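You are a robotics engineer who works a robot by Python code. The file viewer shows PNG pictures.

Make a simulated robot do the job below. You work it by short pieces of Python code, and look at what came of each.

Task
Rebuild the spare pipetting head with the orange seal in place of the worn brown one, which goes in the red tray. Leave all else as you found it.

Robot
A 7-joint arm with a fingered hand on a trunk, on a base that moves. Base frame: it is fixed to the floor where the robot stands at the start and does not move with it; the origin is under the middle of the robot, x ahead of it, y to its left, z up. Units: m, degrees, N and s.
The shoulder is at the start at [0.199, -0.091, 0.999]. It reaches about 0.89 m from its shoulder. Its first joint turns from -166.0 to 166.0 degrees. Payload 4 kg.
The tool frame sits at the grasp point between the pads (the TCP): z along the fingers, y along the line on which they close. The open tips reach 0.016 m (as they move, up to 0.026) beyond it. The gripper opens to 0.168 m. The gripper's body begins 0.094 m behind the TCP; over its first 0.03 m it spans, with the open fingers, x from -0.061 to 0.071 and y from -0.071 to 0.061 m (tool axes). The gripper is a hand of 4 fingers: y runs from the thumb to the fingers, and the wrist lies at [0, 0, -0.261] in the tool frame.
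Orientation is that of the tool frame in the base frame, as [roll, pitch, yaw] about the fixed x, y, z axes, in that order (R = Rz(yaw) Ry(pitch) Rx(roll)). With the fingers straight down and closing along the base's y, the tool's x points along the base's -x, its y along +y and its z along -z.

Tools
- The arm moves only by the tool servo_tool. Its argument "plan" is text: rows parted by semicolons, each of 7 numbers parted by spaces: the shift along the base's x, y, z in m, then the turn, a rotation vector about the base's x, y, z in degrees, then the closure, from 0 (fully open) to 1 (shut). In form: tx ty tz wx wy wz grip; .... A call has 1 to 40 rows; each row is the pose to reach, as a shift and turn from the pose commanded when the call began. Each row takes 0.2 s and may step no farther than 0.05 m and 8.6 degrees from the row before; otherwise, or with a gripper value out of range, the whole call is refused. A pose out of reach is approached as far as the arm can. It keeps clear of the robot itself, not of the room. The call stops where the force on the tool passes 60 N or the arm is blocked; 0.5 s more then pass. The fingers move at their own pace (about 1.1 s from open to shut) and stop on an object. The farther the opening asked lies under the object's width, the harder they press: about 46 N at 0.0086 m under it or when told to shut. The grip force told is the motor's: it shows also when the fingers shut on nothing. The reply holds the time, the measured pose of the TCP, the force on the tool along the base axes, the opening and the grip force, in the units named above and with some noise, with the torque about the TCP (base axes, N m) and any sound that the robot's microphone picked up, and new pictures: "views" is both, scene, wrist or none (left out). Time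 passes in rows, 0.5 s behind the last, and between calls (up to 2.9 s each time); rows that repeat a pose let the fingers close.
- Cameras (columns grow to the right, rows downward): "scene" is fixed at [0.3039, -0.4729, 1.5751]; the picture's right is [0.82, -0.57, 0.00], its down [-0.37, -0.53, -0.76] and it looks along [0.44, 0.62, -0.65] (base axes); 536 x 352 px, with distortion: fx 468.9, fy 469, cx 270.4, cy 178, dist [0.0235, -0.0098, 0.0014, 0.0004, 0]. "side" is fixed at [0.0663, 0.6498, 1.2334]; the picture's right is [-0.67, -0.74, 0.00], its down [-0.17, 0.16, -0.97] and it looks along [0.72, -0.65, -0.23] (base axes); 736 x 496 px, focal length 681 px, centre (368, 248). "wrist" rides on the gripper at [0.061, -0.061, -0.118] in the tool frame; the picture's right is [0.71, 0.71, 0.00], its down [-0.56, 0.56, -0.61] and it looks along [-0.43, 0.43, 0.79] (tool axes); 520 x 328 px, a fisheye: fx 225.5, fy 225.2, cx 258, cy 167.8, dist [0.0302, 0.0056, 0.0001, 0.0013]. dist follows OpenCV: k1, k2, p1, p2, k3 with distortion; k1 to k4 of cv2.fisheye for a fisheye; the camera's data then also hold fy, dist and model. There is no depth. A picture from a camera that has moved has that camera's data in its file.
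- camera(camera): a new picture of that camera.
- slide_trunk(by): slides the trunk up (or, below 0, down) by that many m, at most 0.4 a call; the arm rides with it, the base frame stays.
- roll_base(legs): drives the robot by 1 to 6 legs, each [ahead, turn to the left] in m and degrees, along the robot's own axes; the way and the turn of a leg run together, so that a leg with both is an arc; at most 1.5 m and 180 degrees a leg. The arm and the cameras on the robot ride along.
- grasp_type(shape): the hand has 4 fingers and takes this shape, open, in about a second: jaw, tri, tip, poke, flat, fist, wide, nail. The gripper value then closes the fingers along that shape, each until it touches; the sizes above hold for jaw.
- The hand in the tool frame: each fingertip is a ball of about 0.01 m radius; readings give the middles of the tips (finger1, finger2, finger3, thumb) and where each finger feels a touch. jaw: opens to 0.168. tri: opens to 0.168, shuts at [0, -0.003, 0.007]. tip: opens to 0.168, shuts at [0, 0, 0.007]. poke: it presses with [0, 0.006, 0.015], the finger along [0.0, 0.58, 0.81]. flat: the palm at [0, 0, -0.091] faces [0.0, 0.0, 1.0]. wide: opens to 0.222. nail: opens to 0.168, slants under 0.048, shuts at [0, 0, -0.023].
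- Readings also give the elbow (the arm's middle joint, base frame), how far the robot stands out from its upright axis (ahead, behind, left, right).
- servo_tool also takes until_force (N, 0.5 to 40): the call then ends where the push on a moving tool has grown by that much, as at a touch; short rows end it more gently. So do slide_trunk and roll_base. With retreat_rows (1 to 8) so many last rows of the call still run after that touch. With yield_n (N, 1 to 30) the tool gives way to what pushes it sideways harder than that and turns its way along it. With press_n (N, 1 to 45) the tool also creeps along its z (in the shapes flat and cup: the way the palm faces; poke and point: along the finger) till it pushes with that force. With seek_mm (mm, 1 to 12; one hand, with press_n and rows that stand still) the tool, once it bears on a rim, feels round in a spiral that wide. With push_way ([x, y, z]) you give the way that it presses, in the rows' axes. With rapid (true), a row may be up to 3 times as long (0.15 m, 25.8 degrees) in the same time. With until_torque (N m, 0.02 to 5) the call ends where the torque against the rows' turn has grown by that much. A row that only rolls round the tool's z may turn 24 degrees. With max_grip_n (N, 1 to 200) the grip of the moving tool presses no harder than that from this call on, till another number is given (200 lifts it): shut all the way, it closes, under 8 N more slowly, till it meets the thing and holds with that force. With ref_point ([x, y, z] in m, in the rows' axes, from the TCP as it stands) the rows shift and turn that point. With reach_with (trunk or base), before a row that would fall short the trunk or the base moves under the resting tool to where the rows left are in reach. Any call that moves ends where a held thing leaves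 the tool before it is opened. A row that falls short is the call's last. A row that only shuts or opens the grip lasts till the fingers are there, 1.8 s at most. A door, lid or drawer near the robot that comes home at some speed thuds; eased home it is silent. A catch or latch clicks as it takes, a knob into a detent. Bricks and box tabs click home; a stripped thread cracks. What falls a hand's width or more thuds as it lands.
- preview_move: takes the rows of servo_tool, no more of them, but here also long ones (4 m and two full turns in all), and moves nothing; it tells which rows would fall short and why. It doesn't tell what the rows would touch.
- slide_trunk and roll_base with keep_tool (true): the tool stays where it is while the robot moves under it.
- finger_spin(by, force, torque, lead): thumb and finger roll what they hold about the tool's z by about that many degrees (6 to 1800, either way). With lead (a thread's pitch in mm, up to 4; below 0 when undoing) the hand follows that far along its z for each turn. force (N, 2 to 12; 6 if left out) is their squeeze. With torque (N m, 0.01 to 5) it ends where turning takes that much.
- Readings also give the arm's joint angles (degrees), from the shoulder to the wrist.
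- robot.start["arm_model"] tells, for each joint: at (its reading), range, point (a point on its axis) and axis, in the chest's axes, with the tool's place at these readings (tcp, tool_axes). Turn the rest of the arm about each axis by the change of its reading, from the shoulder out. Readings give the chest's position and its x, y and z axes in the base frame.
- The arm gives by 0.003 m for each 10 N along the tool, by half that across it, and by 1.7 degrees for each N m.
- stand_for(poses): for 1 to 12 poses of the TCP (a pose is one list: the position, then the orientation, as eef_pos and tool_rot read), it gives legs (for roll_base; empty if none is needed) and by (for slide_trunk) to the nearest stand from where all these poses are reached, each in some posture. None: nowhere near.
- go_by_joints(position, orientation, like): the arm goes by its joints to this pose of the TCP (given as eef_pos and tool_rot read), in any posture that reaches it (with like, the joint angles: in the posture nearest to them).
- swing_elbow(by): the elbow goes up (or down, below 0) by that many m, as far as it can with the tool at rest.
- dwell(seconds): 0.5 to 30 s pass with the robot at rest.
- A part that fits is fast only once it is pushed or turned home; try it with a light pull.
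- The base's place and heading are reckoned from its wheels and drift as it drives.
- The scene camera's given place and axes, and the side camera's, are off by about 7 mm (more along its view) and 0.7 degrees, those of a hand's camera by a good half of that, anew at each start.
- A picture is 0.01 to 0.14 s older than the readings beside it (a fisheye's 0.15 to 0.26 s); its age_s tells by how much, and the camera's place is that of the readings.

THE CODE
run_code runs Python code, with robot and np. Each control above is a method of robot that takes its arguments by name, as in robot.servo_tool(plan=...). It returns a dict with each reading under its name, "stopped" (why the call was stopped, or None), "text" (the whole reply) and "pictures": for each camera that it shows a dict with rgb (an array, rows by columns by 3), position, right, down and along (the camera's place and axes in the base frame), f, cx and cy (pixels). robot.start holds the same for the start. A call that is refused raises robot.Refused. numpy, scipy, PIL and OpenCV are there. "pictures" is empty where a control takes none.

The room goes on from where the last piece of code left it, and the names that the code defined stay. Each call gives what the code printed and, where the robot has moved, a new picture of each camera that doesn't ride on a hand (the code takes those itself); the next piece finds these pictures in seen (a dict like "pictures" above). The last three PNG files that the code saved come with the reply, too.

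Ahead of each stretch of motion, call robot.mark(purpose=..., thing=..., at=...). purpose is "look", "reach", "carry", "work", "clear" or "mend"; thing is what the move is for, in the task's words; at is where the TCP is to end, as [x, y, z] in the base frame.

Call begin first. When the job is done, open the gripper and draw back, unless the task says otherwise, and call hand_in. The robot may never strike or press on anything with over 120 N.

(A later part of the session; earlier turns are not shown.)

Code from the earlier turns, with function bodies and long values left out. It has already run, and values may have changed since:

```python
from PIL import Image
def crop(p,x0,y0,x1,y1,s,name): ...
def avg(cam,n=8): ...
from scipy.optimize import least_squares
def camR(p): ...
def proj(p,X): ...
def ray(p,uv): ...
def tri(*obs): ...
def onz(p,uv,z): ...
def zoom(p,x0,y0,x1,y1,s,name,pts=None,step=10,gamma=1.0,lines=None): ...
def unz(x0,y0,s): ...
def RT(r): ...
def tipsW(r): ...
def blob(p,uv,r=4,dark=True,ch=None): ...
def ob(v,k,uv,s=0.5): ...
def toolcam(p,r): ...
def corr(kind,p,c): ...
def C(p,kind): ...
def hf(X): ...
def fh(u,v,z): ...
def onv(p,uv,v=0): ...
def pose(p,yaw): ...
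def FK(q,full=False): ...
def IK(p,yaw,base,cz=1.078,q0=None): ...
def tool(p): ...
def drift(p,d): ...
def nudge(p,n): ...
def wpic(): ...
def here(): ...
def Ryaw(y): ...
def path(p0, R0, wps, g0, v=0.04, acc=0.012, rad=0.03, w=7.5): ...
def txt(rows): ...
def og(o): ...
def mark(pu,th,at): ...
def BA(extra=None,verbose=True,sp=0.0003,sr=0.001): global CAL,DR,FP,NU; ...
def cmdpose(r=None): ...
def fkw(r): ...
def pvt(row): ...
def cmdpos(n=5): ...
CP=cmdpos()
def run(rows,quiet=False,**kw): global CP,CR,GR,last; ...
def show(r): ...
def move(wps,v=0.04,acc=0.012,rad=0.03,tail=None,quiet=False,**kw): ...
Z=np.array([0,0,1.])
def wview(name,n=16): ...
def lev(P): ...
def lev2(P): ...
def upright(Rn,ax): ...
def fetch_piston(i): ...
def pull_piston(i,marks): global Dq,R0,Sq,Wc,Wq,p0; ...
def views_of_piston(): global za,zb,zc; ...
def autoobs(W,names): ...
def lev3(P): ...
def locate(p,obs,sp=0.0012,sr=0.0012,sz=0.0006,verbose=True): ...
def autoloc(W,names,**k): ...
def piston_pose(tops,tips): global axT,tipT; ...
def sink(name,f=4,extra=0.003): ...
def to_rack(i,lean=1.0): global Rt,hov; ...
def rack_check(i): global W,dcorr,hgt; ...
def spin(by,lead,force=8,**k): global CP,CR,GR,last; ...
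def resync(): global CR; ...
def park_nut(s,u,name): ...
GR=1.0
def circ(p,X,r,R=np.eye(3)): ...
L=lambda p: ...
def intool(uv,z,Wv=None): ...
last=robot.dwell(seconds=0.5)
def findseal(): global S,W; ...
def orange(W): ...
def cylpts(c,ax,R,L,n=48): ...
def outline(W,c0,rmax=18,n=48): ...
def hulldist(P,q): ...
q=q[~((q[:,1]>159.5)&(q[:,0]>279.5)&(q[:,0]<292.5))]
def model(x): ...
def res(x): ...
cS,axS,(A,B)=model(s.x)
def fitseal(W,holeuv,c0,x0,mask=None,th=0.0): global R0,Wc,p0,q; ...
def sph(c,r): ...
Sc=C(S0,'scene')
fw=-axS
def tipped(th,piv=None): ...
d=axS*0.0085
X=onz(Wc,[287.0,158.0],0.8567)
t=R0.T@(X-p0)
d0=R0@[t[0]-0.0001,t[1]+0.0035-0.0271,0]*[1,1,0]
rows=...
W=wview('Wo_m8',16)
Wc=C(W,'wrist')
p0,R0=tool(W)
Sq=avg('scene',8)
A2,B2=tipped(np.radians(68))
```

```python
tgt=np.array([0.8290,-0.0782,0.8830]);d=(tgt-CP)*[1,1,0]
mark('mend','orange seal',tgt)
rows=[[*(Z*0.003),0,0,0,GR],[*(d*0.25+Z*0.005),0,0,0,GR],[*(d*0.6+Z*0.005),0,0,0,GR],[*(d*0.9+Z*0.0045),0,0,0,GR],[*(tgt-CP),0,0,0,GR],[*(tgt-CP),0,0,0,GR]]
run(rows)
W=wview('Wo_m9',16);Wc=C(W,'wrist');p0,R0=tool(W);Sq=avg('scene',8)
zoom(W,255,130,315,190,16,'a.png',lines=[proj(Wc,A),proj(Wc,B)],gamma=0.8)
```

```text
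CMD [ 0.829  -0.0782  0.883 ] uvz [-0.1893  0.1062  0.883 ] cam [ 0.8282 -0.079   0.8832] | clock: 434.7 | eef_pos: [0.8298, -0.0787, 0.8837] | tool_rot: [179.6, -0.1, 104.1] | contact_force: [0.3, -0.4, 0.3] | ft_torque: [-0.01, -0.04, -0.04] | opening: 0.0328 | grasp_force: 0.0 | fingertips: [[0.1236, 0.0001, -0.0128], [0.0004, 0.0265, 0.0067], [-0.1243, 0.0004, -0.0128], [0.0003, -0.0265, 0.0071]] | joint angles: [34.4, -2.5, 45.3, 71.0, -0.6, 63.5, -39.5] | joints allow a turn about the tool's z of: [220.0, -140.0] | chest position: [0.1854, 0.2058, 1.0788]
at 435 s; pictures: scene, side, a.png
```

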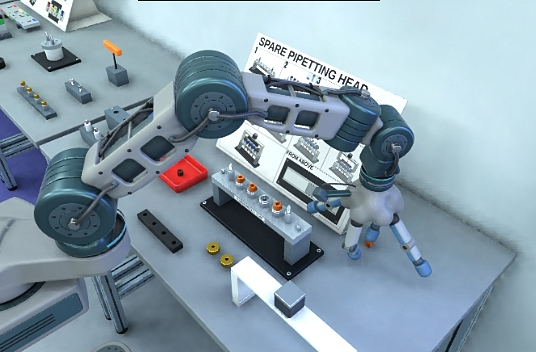

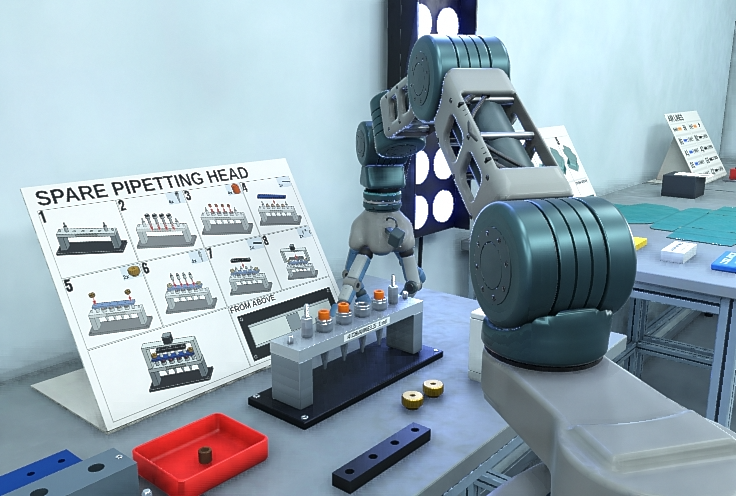

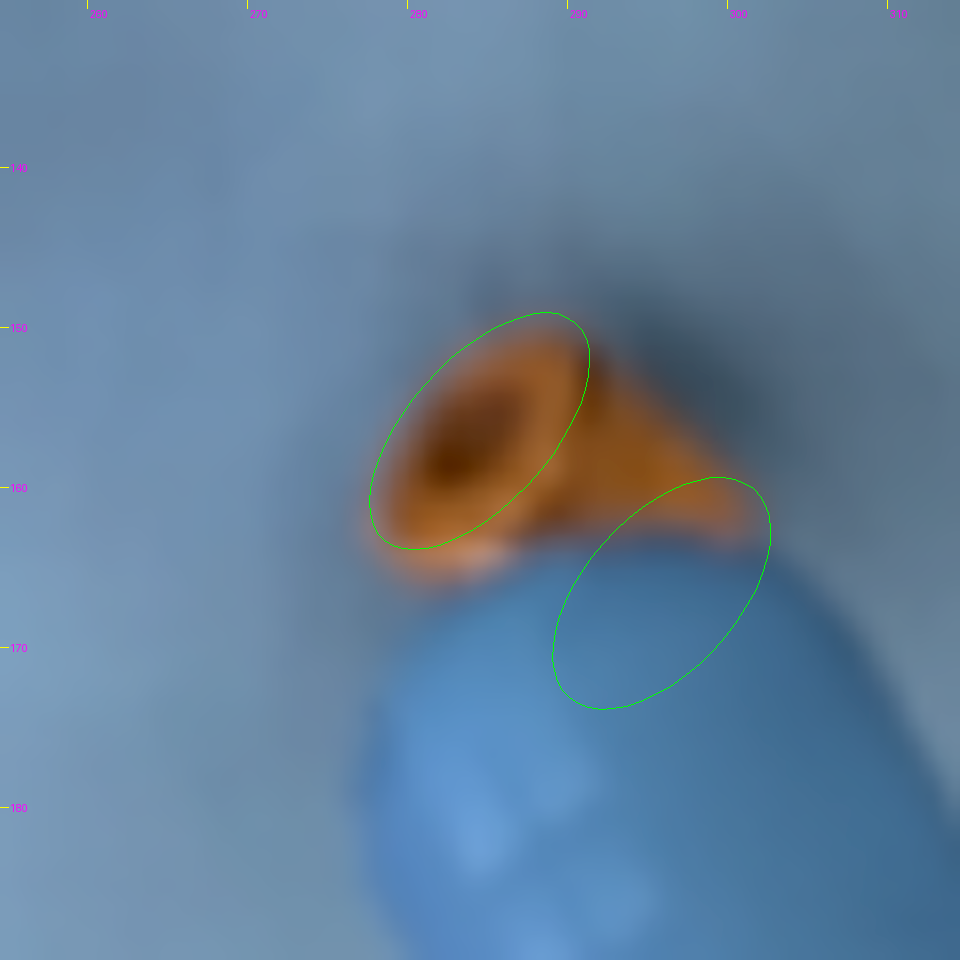

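```python
X=onz(Wc,[284.2,156.8],0.8567);t=R0.T@(X-p0);print(t)
d0=R0@[t[0]-0.0001,t[1]+0.0038-0.0271,0]*[1,1,0];print(d0)
rows=[[*(d0-Z*0.0012),0,0,0,GR]]+[[*(d0-Z*(0.0012+0.0005*k)),0,0,0,GR] for k in range(1,7)]
run(rows,until_force=1.3)
W=wview('Wo_m10',8);Wc=C(W,'wrist');p0,R0=tool(W)
zoom(W,255,130,315,190,16,'b.png',gamma=0.8)
if 'touch:' in last['text']:
    mark('mend','orange seal',CP+fw*0.028+Z*0.002)
    rows=[[*(fw*s*0.001),0,0,0,GR] for s in [0,0,0.6]+list(np.arange(1.5,16.6,1.0))]
    run(rows,press_n=2.5)
    W=wview('Wo_m11',16);Wc=C(W,'wrist');p0,R0=tool(W);Sq=avg('scene',8)
    A2,B2=tipped(np.radians(58))
    zoom(W,255,135,325,195,14,'a.png',lines=[proj(Wc,A2),proj(Wc,B2)],gamma=0.8)
    zoom(Sq,345,220,385,260,22,'c.png',lines=[proj(Sc,A2),proj(Sc,B2)])
```

```text
[-0.00049783  0.02315123  0.02672473]
[ 0.00000161 -0.00061606 -0.        ]
CMD [ 0.829  -0.0787  0.8806] uvz [-0.1898  0.1061  0.8806] cam [ 0.8297 -0.0796  0.8808] | clock: 436.2 | eef_pos: [0.8289, -0.0792, 0.881] | tool_rot: [179.6, 0.0, 104.1] | contact_force: [0.6, -0.2, 0.7] | ft_torque: [-0.04, -0.03, -0.01] | opening: 0.0333 | grasp_force: 0.0 | fingertips: [[0.1236, 0.0001, -0.0128], [-0.0005, 0.0262, 0.0071], [-0.1243, 0.0004, -0.0128], [0.0003, -0.0265, 0.0071]] | joint angles: [34.5, -2.4, 45.7, 70.9, -0.6, 63.2, -39.6] | joints allow a turn about the tool's z of: [220.0, -140.0] | chest position: [0.1853, 0.2059, 1.0788] | stopped in row 5: the force on the tool changed by as much as was asked; the commanded pose now lies on the row's line, as far along as the tool got
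at 436 s; pictures: scene, side, b.png
```

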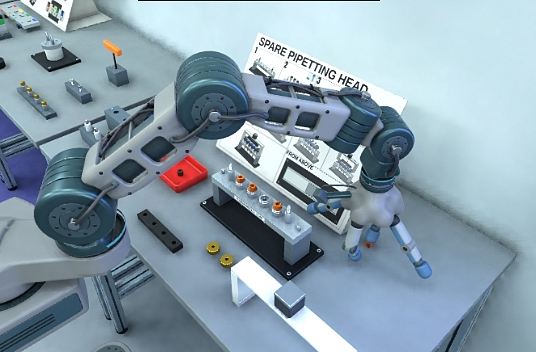

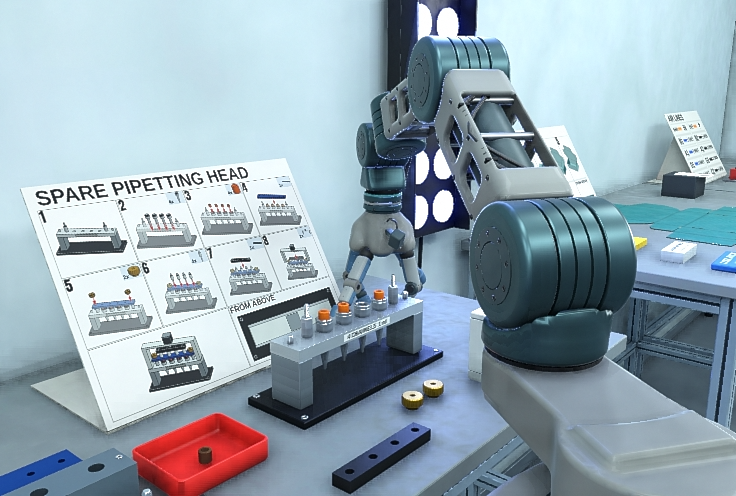

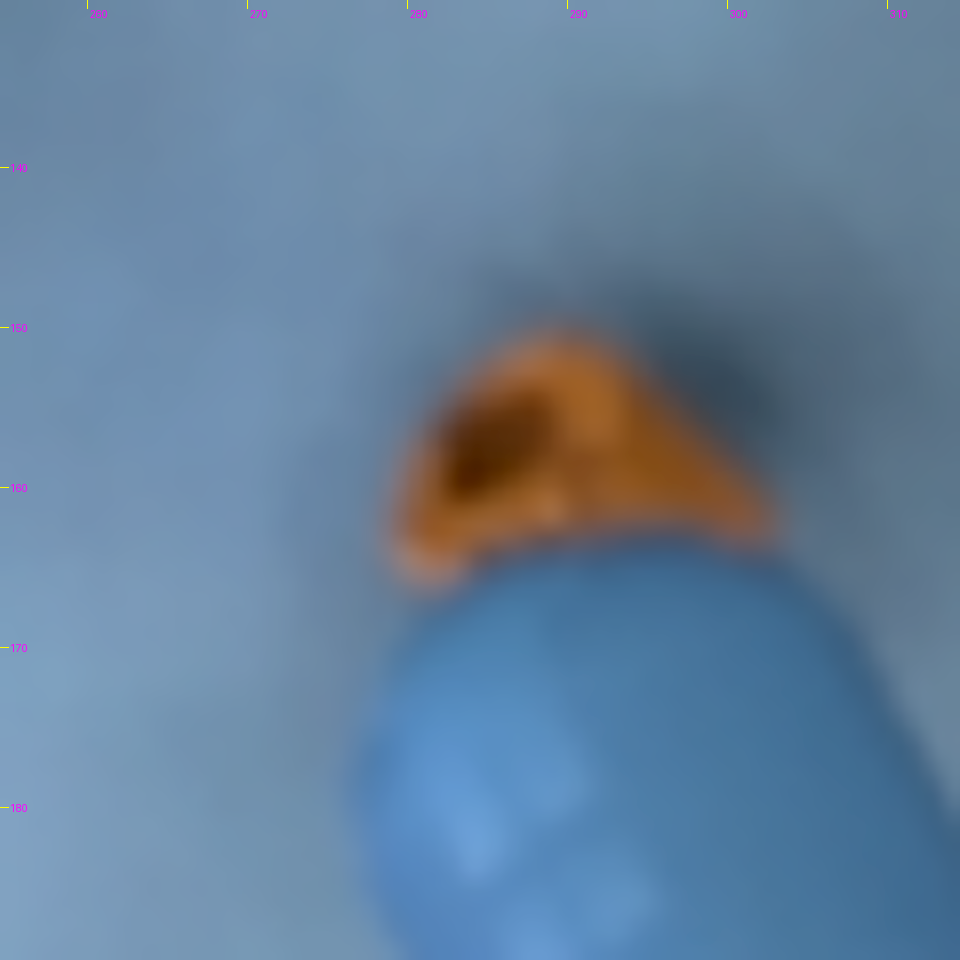

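```python
mark('mend','orange seal',CP+fw*0.028+Z*0.002)
rows=[[*(fw*s*0.001),0,0,0,GR] for s in [0,0,0,0.6]+list(np.arange(1.5,16.6,1.0))]
run(rows,press_n=2.5)
W=wview('Wo_m11',16);Wc=C(W,'wrist');p0,R0=tool(W);Sq=avg('scene',8)
A2,B2=tipped(np.radians(58))
zoom(W,255,135,325,195,14,'a.png',lines=[proj(Wc,A2),proj(Wc,B2)],gamma=0.8)
zoom(Sq,345,220,385,260,22,'c.png',lines=[proj(Sc,A2),proj(Sc,B2)])
```

```text
CMD [ 0.813  -0.0823  0.8719] uvz [-0.1913  0.0898  0.8719] cam [ 0.8123 -0.0836  0.8725] | clock: 440.5 | eef_pos: [0.8138, -0.0828, 0.8717] | tool_rot: [179.6, -0.1, 104.1] | contact_force: [0.0, 0.1, -0.2] | ft_torque: [-0.04, 0.0, -0.04] | opening: 0.0322 | grasp_force: 0.1 | fingertips: [[0.1236, 0.0001, -0.0128], [-0.0002, 0.0268, 0.0072], [-0.1243, 0.0004, -0.0128], [0.0003, -0.0265, 0.0071]] | joint angles: [35.3, -2.3, 43.5, 76.7, -0.5, 59.6, -40.6] | joints allow a turn about the tool's z of: [220.0, -140.0] | chest position: [0.1853, 0.2058, 1.0788]
at 441 s; pictures: scene, side, a.png, c.png
```

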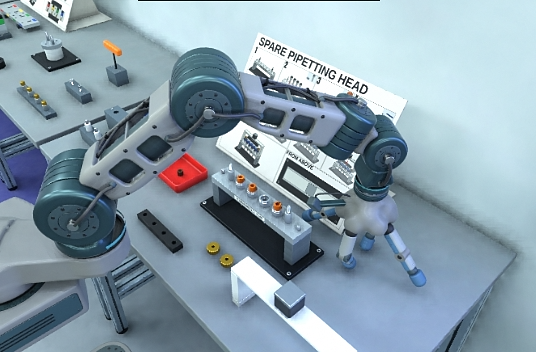

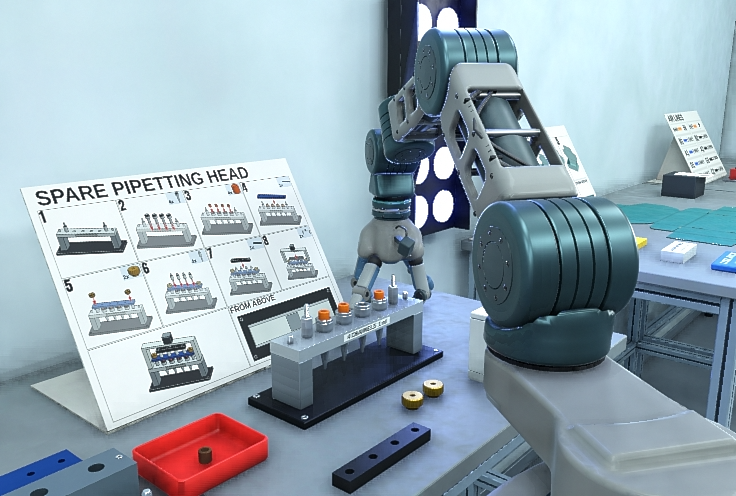

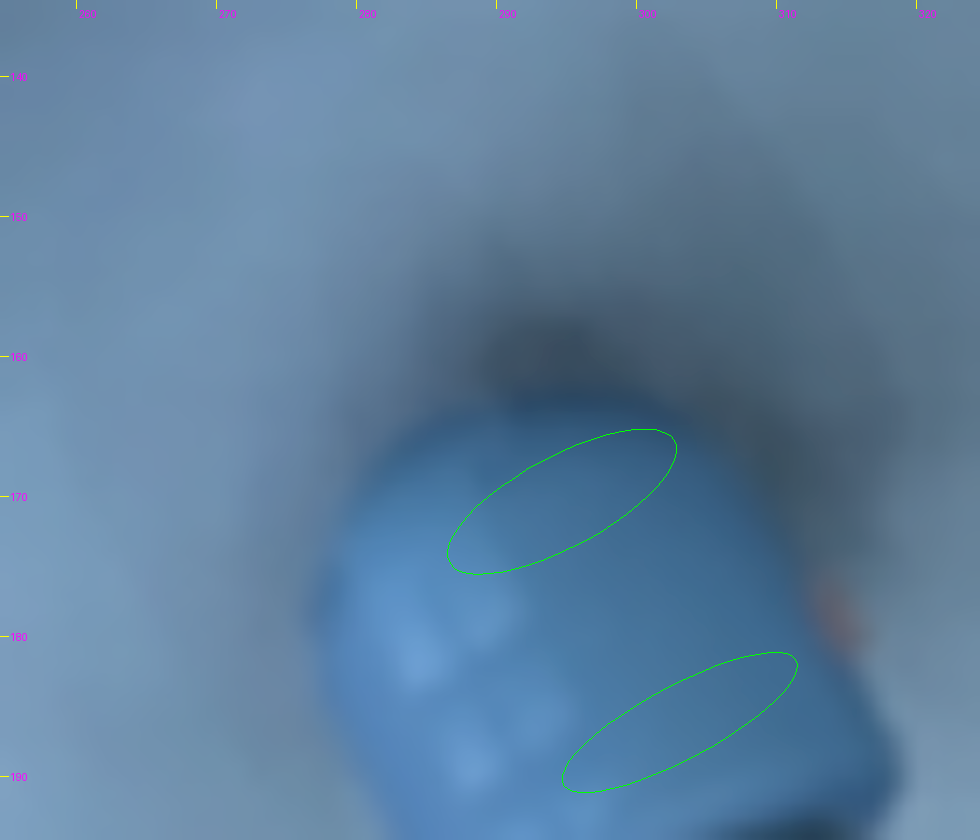

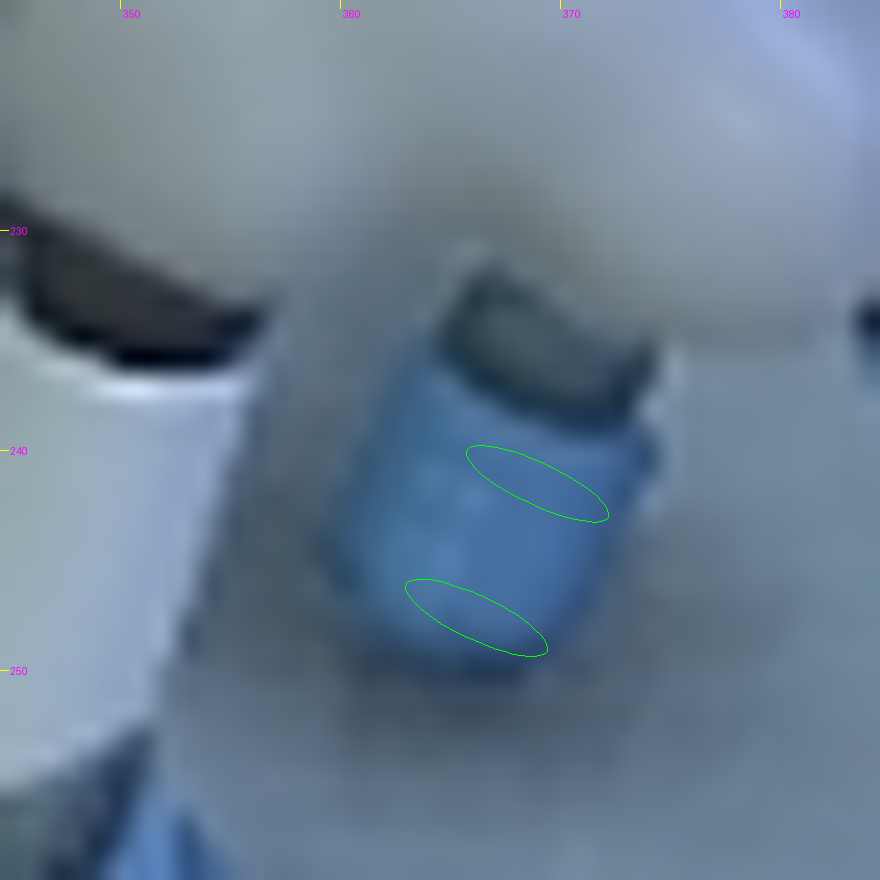

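```python
tgt=np.array([0.8290,-0.0785,0.8845]);d=(tgt-CP)*[1,1,0]
mark('mend','orange seal',tgt)
rows=[[*(Z*0.005),0,0,0,GR],[*(Z*0.011),0,0,0,GR],[*(d*0.2+Z*0.0145),0,0,0,GR],[*(d*0.6+Z*0.0145),0,0,0,GR],[*(tgt-CP+Z*0.001),0,0,0,GR],[*(tgt-CP),0,0,0,GR]]
run(rows)
W=wview('Wo_m12',16);Wc=C(W,'wrist');p0,R0=tool(W);Sq=avg('scene',8)
zoom(W,255,130,315,190,16,'a.png',lines=[proj(Wc,A),proj(Wc,B)],gamma=0.8)
```

```text
CMD [ 0.829  -0.0785  0.8845] uvz [-0.1896  0.1061  0.8845] cam [ 0.8297 -0.0799  0.8849] | clock: 441.9 | eef_pos: [0.8291, -0.0789, 0.8835] | tool_rot: [179.6, -0.1, 104.1] | contact_force: [0.0, 0.7, 0.3] | ft_torque: [0.0, 0.0, -0.03] | opening: 0.0322 | grasp_force: 0.1 | fingertips: [[0.1236, 0.0001, -0.0128], [-0.0002, 0.0268, 0.0072], [-0.1243, 0.0004, -0.0128], [0.0003, -0.0265, 0.0071]] | joint angles: [34.3, -2.3, 45.5, 70.4, -0.6, 63.9, -39.6] | joints allow a turn about the tool's z of: [220.0, -140.0] | chest position: [0.1854, 0.2058, 1.0788]
at 442 s; pictures: scene, side, a.png
```

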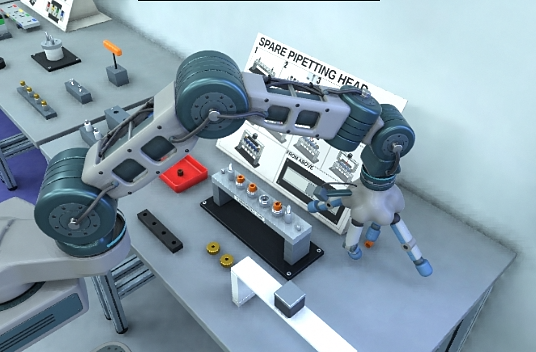

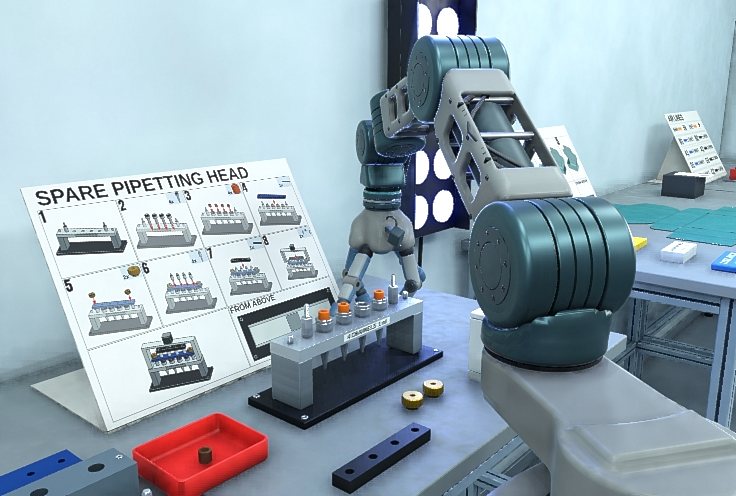

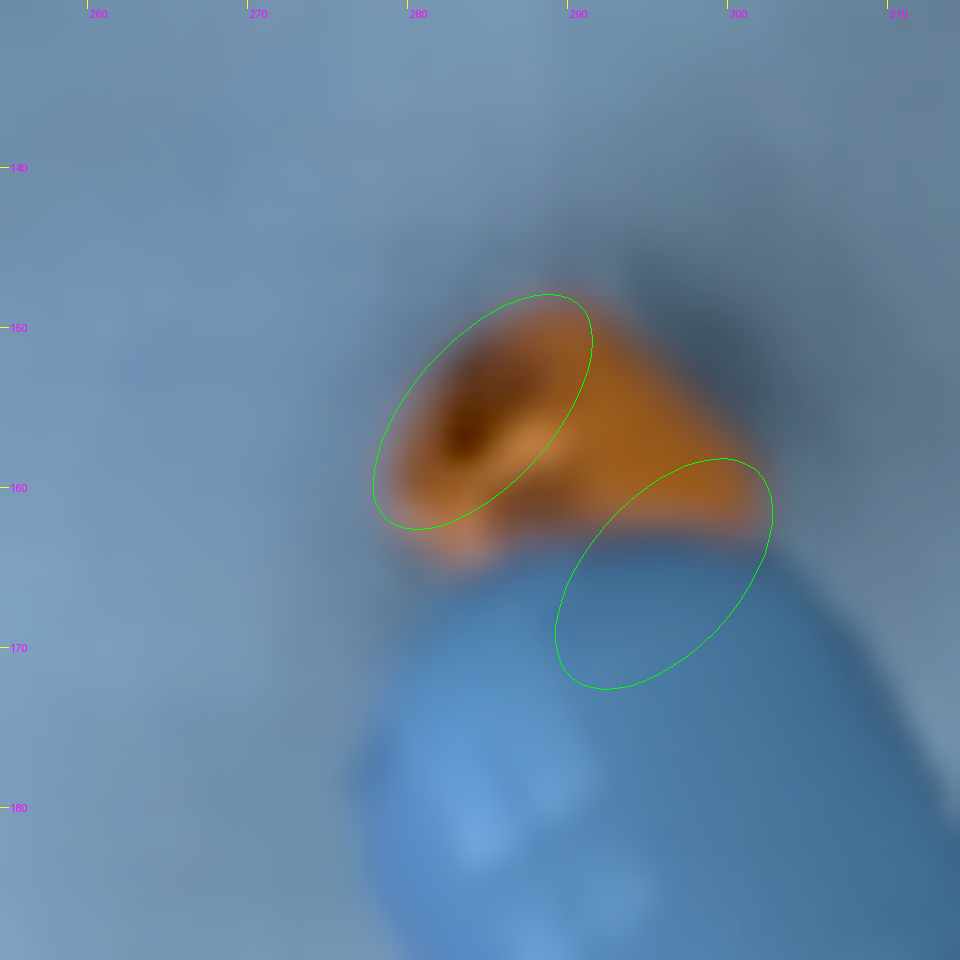

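```python
X=onz(Wc,[285.0,155.4],0.8567);t=R0.T@(X-p0);print(t,hf(X))
d0=R0@[t[0]-0.0001,t[1]+0.0038-0.0271,0]*[1,1,0];print(d0)
import re
def mf(r):
    m=re.search(r'mean force: \[(.*?)\]',r['text']);return np.array([float(x) for x in m.group(1).split(',')]) if m else None
def tch(r):
    m=re.search(r'touch: (.*)',r['text']);return m.group(1) if m else None
mark('mend','orange seal',CP+d0+fw*0.028)
dz=0.8797-CP[2]
run([[*(d0+Z*dz*k),0,0,0,GR] for k in (0.45,0.7,0.85,1,1,1,1)],quiet=True)
LOG=[]
def rec(s):
    Wk=avg('wrist',6);F=mf(last);LOG.append((s,CP[2],F,Wk));print('s',s,'z',round(CP[2],4),'act',last['eef_pos'],'F fw,lat,z',np.round([F@fw,F@np.cross(Z,fw),F[2]],2),tch(last),last['fingertips'][1]);return F[2]
f=rec(0);s=0
def step(ds,dz):
    global s
    d=fw*ds*0.001+Z*dz*0.001;s+=ds
    run([[*(d*k),0,0,0,GR] for k in (0.5,1,1,1,1)],quiet=True);return rec(s)
for ds,ff in [(3,0.4),(3,0.15),(2,-0.1)]:
    f=step(ds,ff+np.clip((f-2.5)*0.3,-0.7,0.7))
def strip(n=4):
    ims=[]
    for l in LOG[-n:]:
        zoom(l[3],268,142,322,190,9,'t.png',gamma=0.75);ims.append(np.array(Image.open('t.png')))
    while len(ims)<4: ims.append(ims[0]*0)
    Image.fromarray(np.vstack([np.hstack(ims[:2]),np.hstack(ims[2:])])).save('a.png')
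strip()
```

```text
[0.00040811 0.02318603 0.02770754] [-0.187   0.1294  0.8567]
[-0.00018564  0.00027103  0.        ]
s 0 z 0.8797 act [0.8288, -0.078, 0.8821] F fw,lat,z [-0.66  0.36  2.31] [-, [-0.0004, 0.0266, 0.0184], -, -] [0.0001, 0.0264, 0.0068]
s 3 z 0.88 act [0.8258, -0.0791, 0.8817] F fw,lat,z [-0.97  0.38  2.54] [-, [0.0005, 0.028, 0.0176], -, -] [0.0005, 0.0271, 0.0073]
s 6 z 0.8802 act [0.8224, -0.0798, 0.8822] F fw,lat,z [ 0.52 -0.13  2.64] [-, [-0.0011, 0.0278, 0.018], -, -] [0.0001, 0.0264, 0.0072]
s 8 z 0.8801 act [0.8208, -0.0803, 0.8818] F fw,lat,z [0.6  0.24 3.07] [-, [-0.0007, 0.0269, 0.017], -, -] [0.0, 0.0258, 0.0055]
at 448 s; pictures: scene, side, t.png, a.png
```

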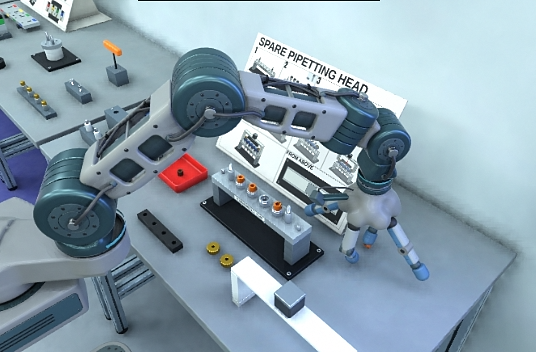

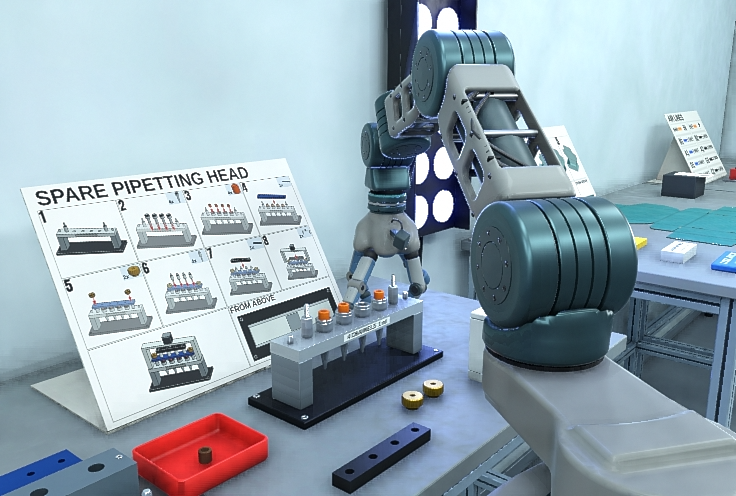

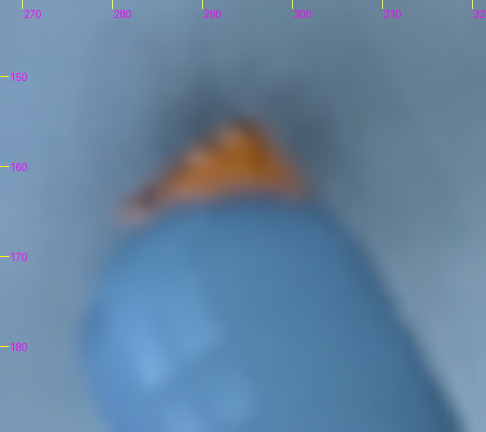

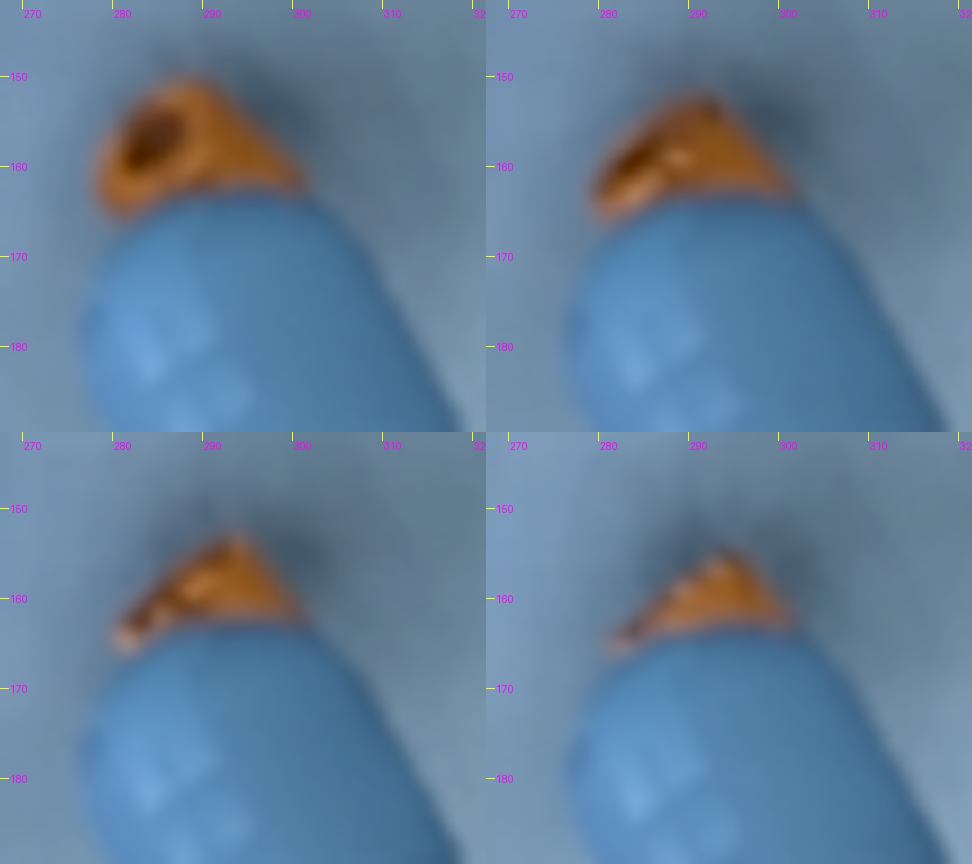

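```python
for ds,ff in [(1.5,-0.45),(1.5,-0.6)]:
    f=step(ds,ff+np.clip((f-2.5)*0.3,-0.7,0.7))
    if f<1: break
strip()
Sq=avg('scene',8);zoom(Sq,345,220,385,260,22,'c.png')
```

```text
s 9.5 z 0.8799 act [0.8193, -0.0804, 0.8799] F fw,lat,z [-0.29  0.26 -0.15] None [-0.0006, 0.0271, 0.0066]
at 449 s; pictures: scene, side, t.png, a.png, c.png
```

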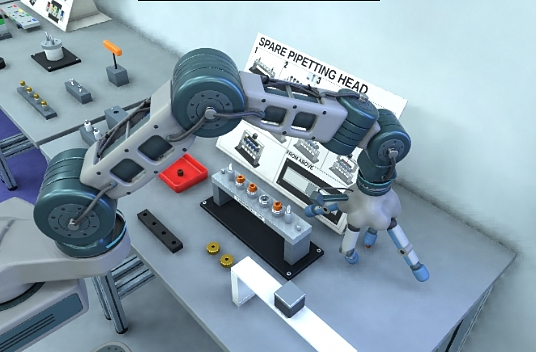

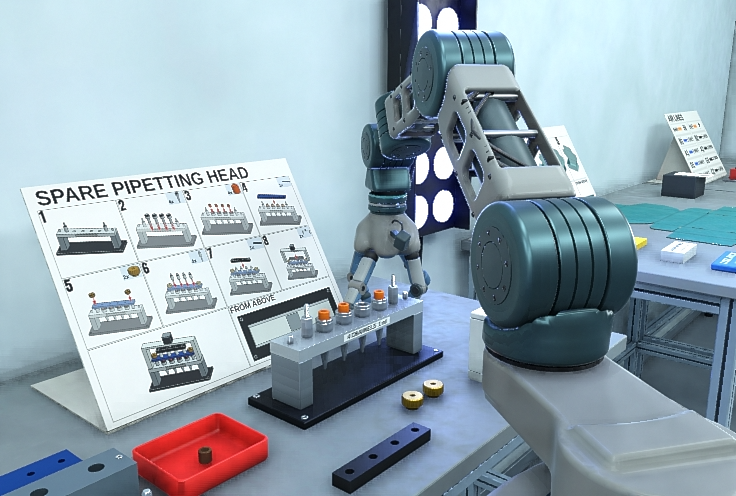

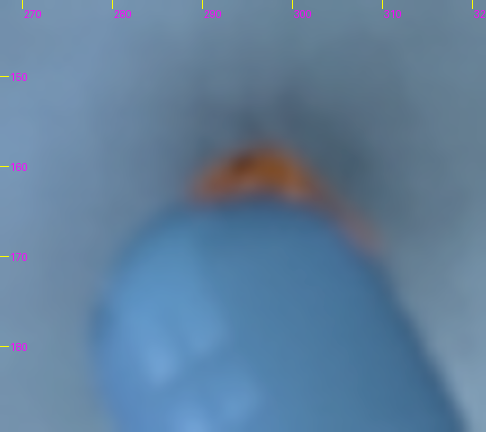

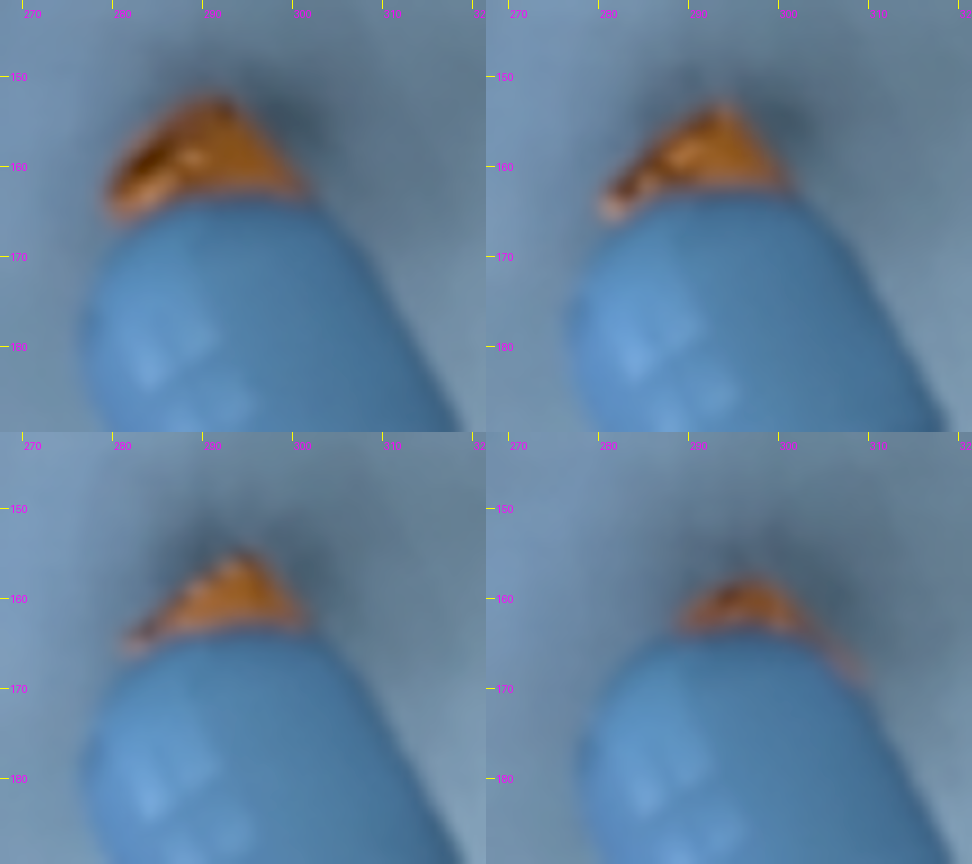

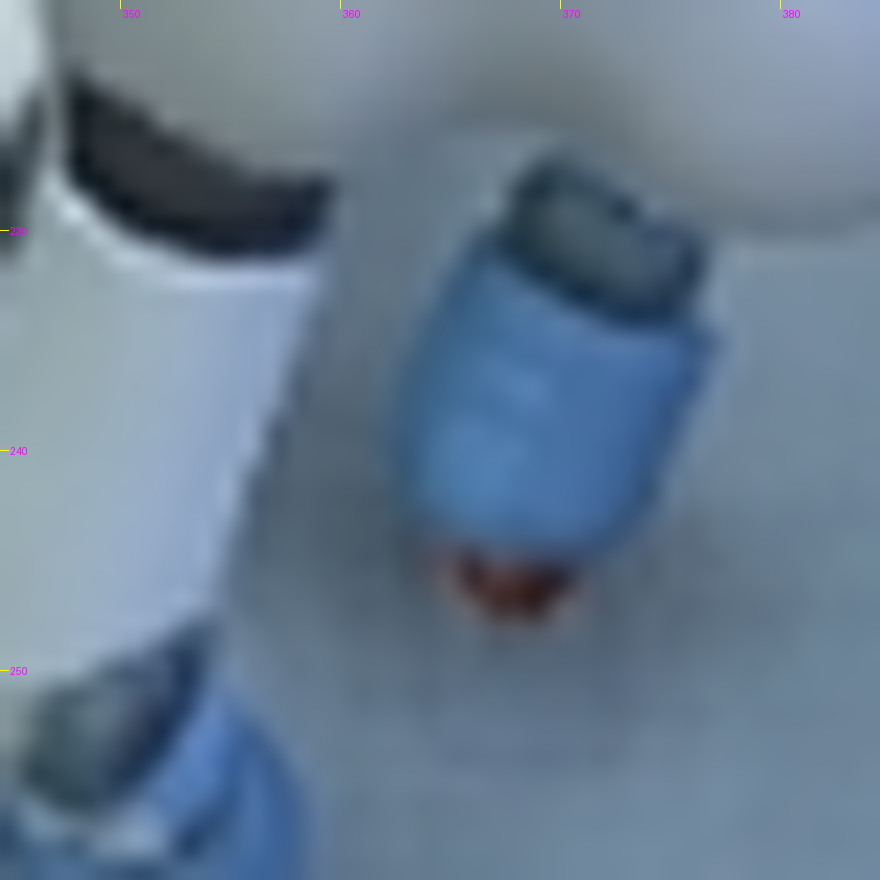

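```python
piv=fh(-0.1870,0.1294,0.850)   # front bottom edge
YR=110;Rr_=Ryaw(YR)
f2=np.array([0,0.0264,0.007])
def tcp_for(x,z):   # finger-2 middle x mm ahead of the pivot, z mm over the table
    return piv+fw*x*0.001+Z*z*0.001-Rr_@f2
tgt=tcp_for(-24.0,12.2);print(hf(tgt))
mark('mend','orange seal',tgt)
move([(CP+Z*0.006,),(tcp_for(-24.0,29),YR)],v=0.008,rad=0.004,until_force=3)
move([(tgt,)],v=0.004,until_force=2)
W=wview('Wo_n1',16);Wc=C(W,'wrist');p0,R0=tool(W)
zoom(W,235,125,305,195,14,'a.png',lines=[proj(Wc,A),proj(Wc,B)],gamma=0.8)
zoom(W,0,0,520,328,2.5,'b.png',step=20)
```

```text
[-0.19    0.1275  0.8692]
CMD [ 0.8503 -0.0761  0.8859] uvz [-0.1899  0.1275  0.8859] cam [ 0.8508 -0.0772  0.8863] | clock: 450.7 | eef_pos: [0.8504, -0.0767, 0.8869] | tool_rot: [179.7, 0.0, 110.0] | contact_force: [-0.1, -0.3, 0.6] | ft_torque: [0.0, 0.0, -0.01] | opening: 0.0323 | grasp_force: 0.0 | fingertips: [[0.1236, 0.0001, -0.0128], [-0.0006, 0.0271, 0.0066], [-0.1243, 0.0004, -0.0128], [0.0003, -0.0265, 0.0071]] | joint angles: [33.8, -2.9, 50.1, 61.8, -0.6, 67.9, -44.3] | joints allow a turn about the tool's z of: [220.0, -130.0] | chest position: [0.1853, 0.2059, 1.0788]
CMD [ 0.8503 -0.0761  0.8692] uvz [-0.1899  0.1275  0.8692] cam [ 0.8511 -0.0774  0.8704] | clock: 452.2 | eef_pos: [0.8506, -0.0762, 0.8688] | tool_rot: [179.7, 0.0, 109.9] | contact_force: [0.1, -0.9, 0.7] | ft_torque: [-0.03, 0.03, 0.02] | opening: 0.0323 | grasp_force: 0.1 | fingertips: [[0.1236, 0.0001, -0.0128], [-0.0006, 0.0271, 0.0066], [-0.1243, 0.0004, -0.0128], [0.0003, -0.0265, 0.0071]] | joint angles: [33.8, -2.9, 51.5, 62.7, -0.6, 65.6, -44.3] | joints allow a turn about the tool's z of: [220.0, -130.0] | chest position: [0.1854, 0.2059, 1.0788]
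at 452 s; pictures: scene, side, a.png, b.png
```

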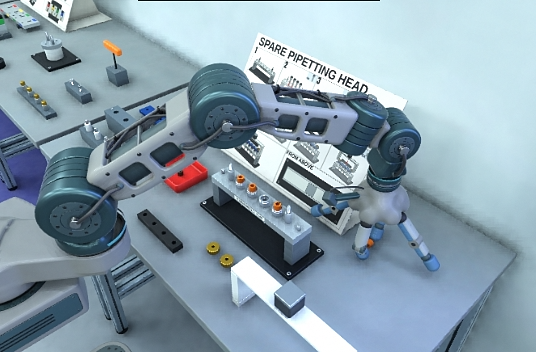

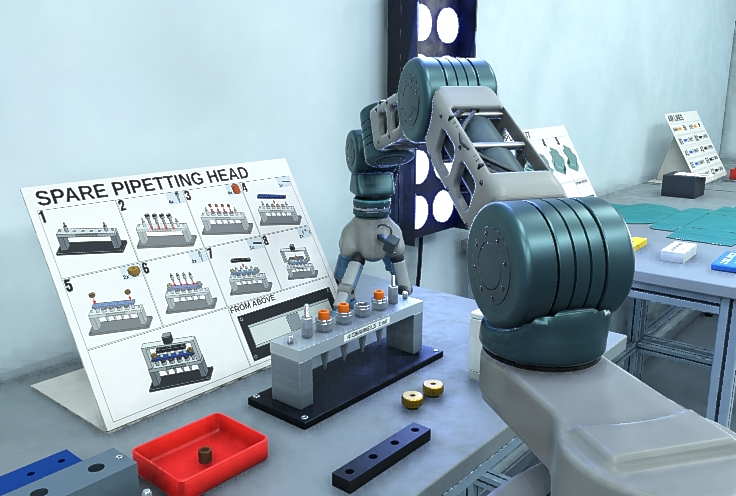

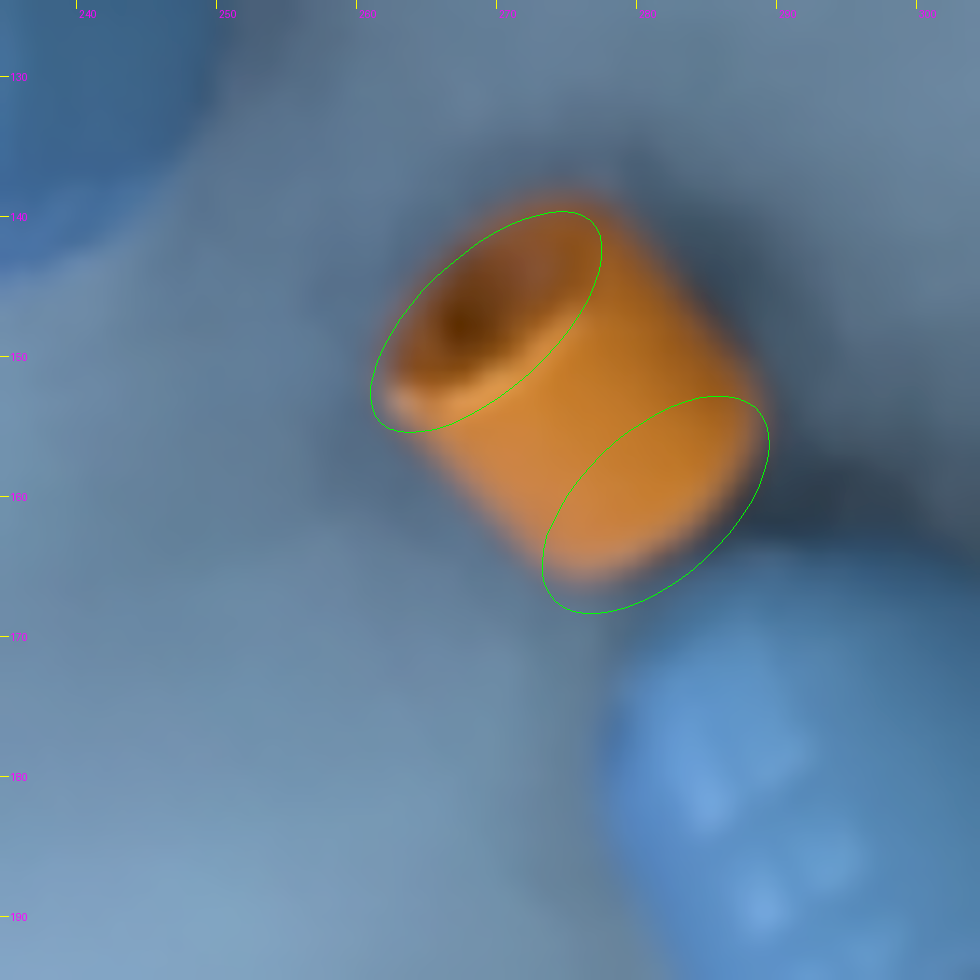

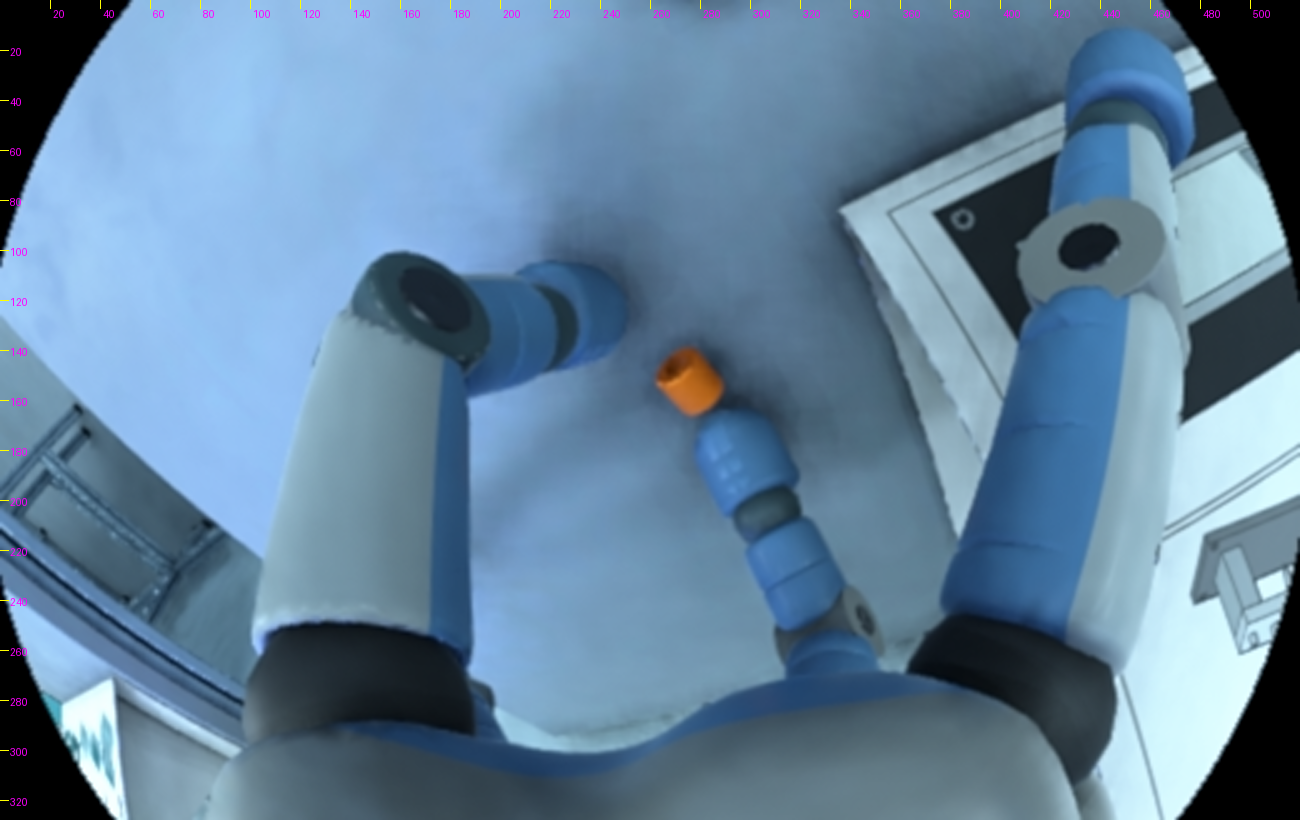

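```python
def fitlying(W,c0,hole):
    global q,Wc,p0,R0
    q=outline(W,c0,22);Wc=C(W,'wrist');p0,R0=tool(W)
    def res(x):
        c,ax,(A,B)=model(x);return np.concatenate([hulldist(proj(Wc,np.vstack([A,B])),q),(proj(Wc,c-ax*x[4]/2)[0]-hole)*1.0,[(x[4]-0.014)/0.0005]])
    c=onz(Wc,c0,0.857)
    s=least_squares(res,[c[0],c[1],np.radians(14),0.0068,0.014],x_scale=[.001,.001,.1,.001,.001],jac=lambda x:np.array([(res(x+e)-res(x-e))/(2*e.sum()) for e in np.diag([1e-4,1e-4,1e-2,1e-4,1e-4])]).T)
    print(s.x,np.degrees(s.x[2]),np.abs(s.fun).max());return model(s.x)
cS,axS,(A,B)=fitlying(W,(275,152),[269.3,146.3]);fw=-axS
piv=(cS+fw*0.007)*[1,1,0]+Z*0.85
m=p0+R0@f2-piv;lat=np.cross(Z,fw);print('finger middle: ahead,lat,z',m@fw,m@lat,m[2])
base0=CP-m   # command that would put the finger middle on the pivot
def arc(pts,**k): return run([[*(base0+fw*x*0.001+Z*z*0.001-CP),0,0,0,GR] for x,z in pts],**k)
mark('mend','orange seal',base0+fw*0.012+Z*0.028)
arc([(-22.5,11.8),(-21,12.0),(-19.7,12.8),(-18.4,14.3),(-17,16.2),(-15.4,18.2),(-13.8,20.0),(-12.2,21.6)])
W=wview('Wo_n2',12);Wc=C(W,'wrist');p0,R0=tool(W);Sq=avg('scene',8)
A2,B2=tipped(np.radians(30))
zoom(W,245,125,315,195,14,'a.png',lines=[proj(Wc,A2),proj(Wc,B2)],gamma=0.8)
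```

```text
[ 0.85663722 -0.07072569  0.25631879  0.00685209  0.01296714] 14.685985016281355 2.065723609377526
finger middle: ahead,lat,z -0.026029308146802127 0.0016703933153677352 0.012593845294856965
CMD [ 0.8364 -0.078   0.8782] uvz [-0.19    0.1136  0.8782] cam [ 0.8368 -0.0795  0.8795] | clock: 454.3 | eef_pos: [0.8373, -0.078, 0.8799] | tool_rot: [179.7, 0.0, 109.9] | contact_force: [0.2, 0.0, 0.0] | ft_torque: [0.02, -0.03, -0.01] | opening: 0.0326 | grasp_force: 0.0 | fingertips: [[0.1236, 0.0001, -0.0128], [-0.0006, 0.0271, 0.0066], [-0.1243, 0.0004, -0.0128], [0.0003, -0.0265, 0.0071]] | joint angles: [34.4, -2.9, 47.5, 68.1, -0.5, 64.2, -45.0] | joints allow a turn about the tool's z of: [220.0, -130.0] | chest position: [0.1853, 0.2058, 1.0788]
at 454 s; pictures: scene, side, a.png
```

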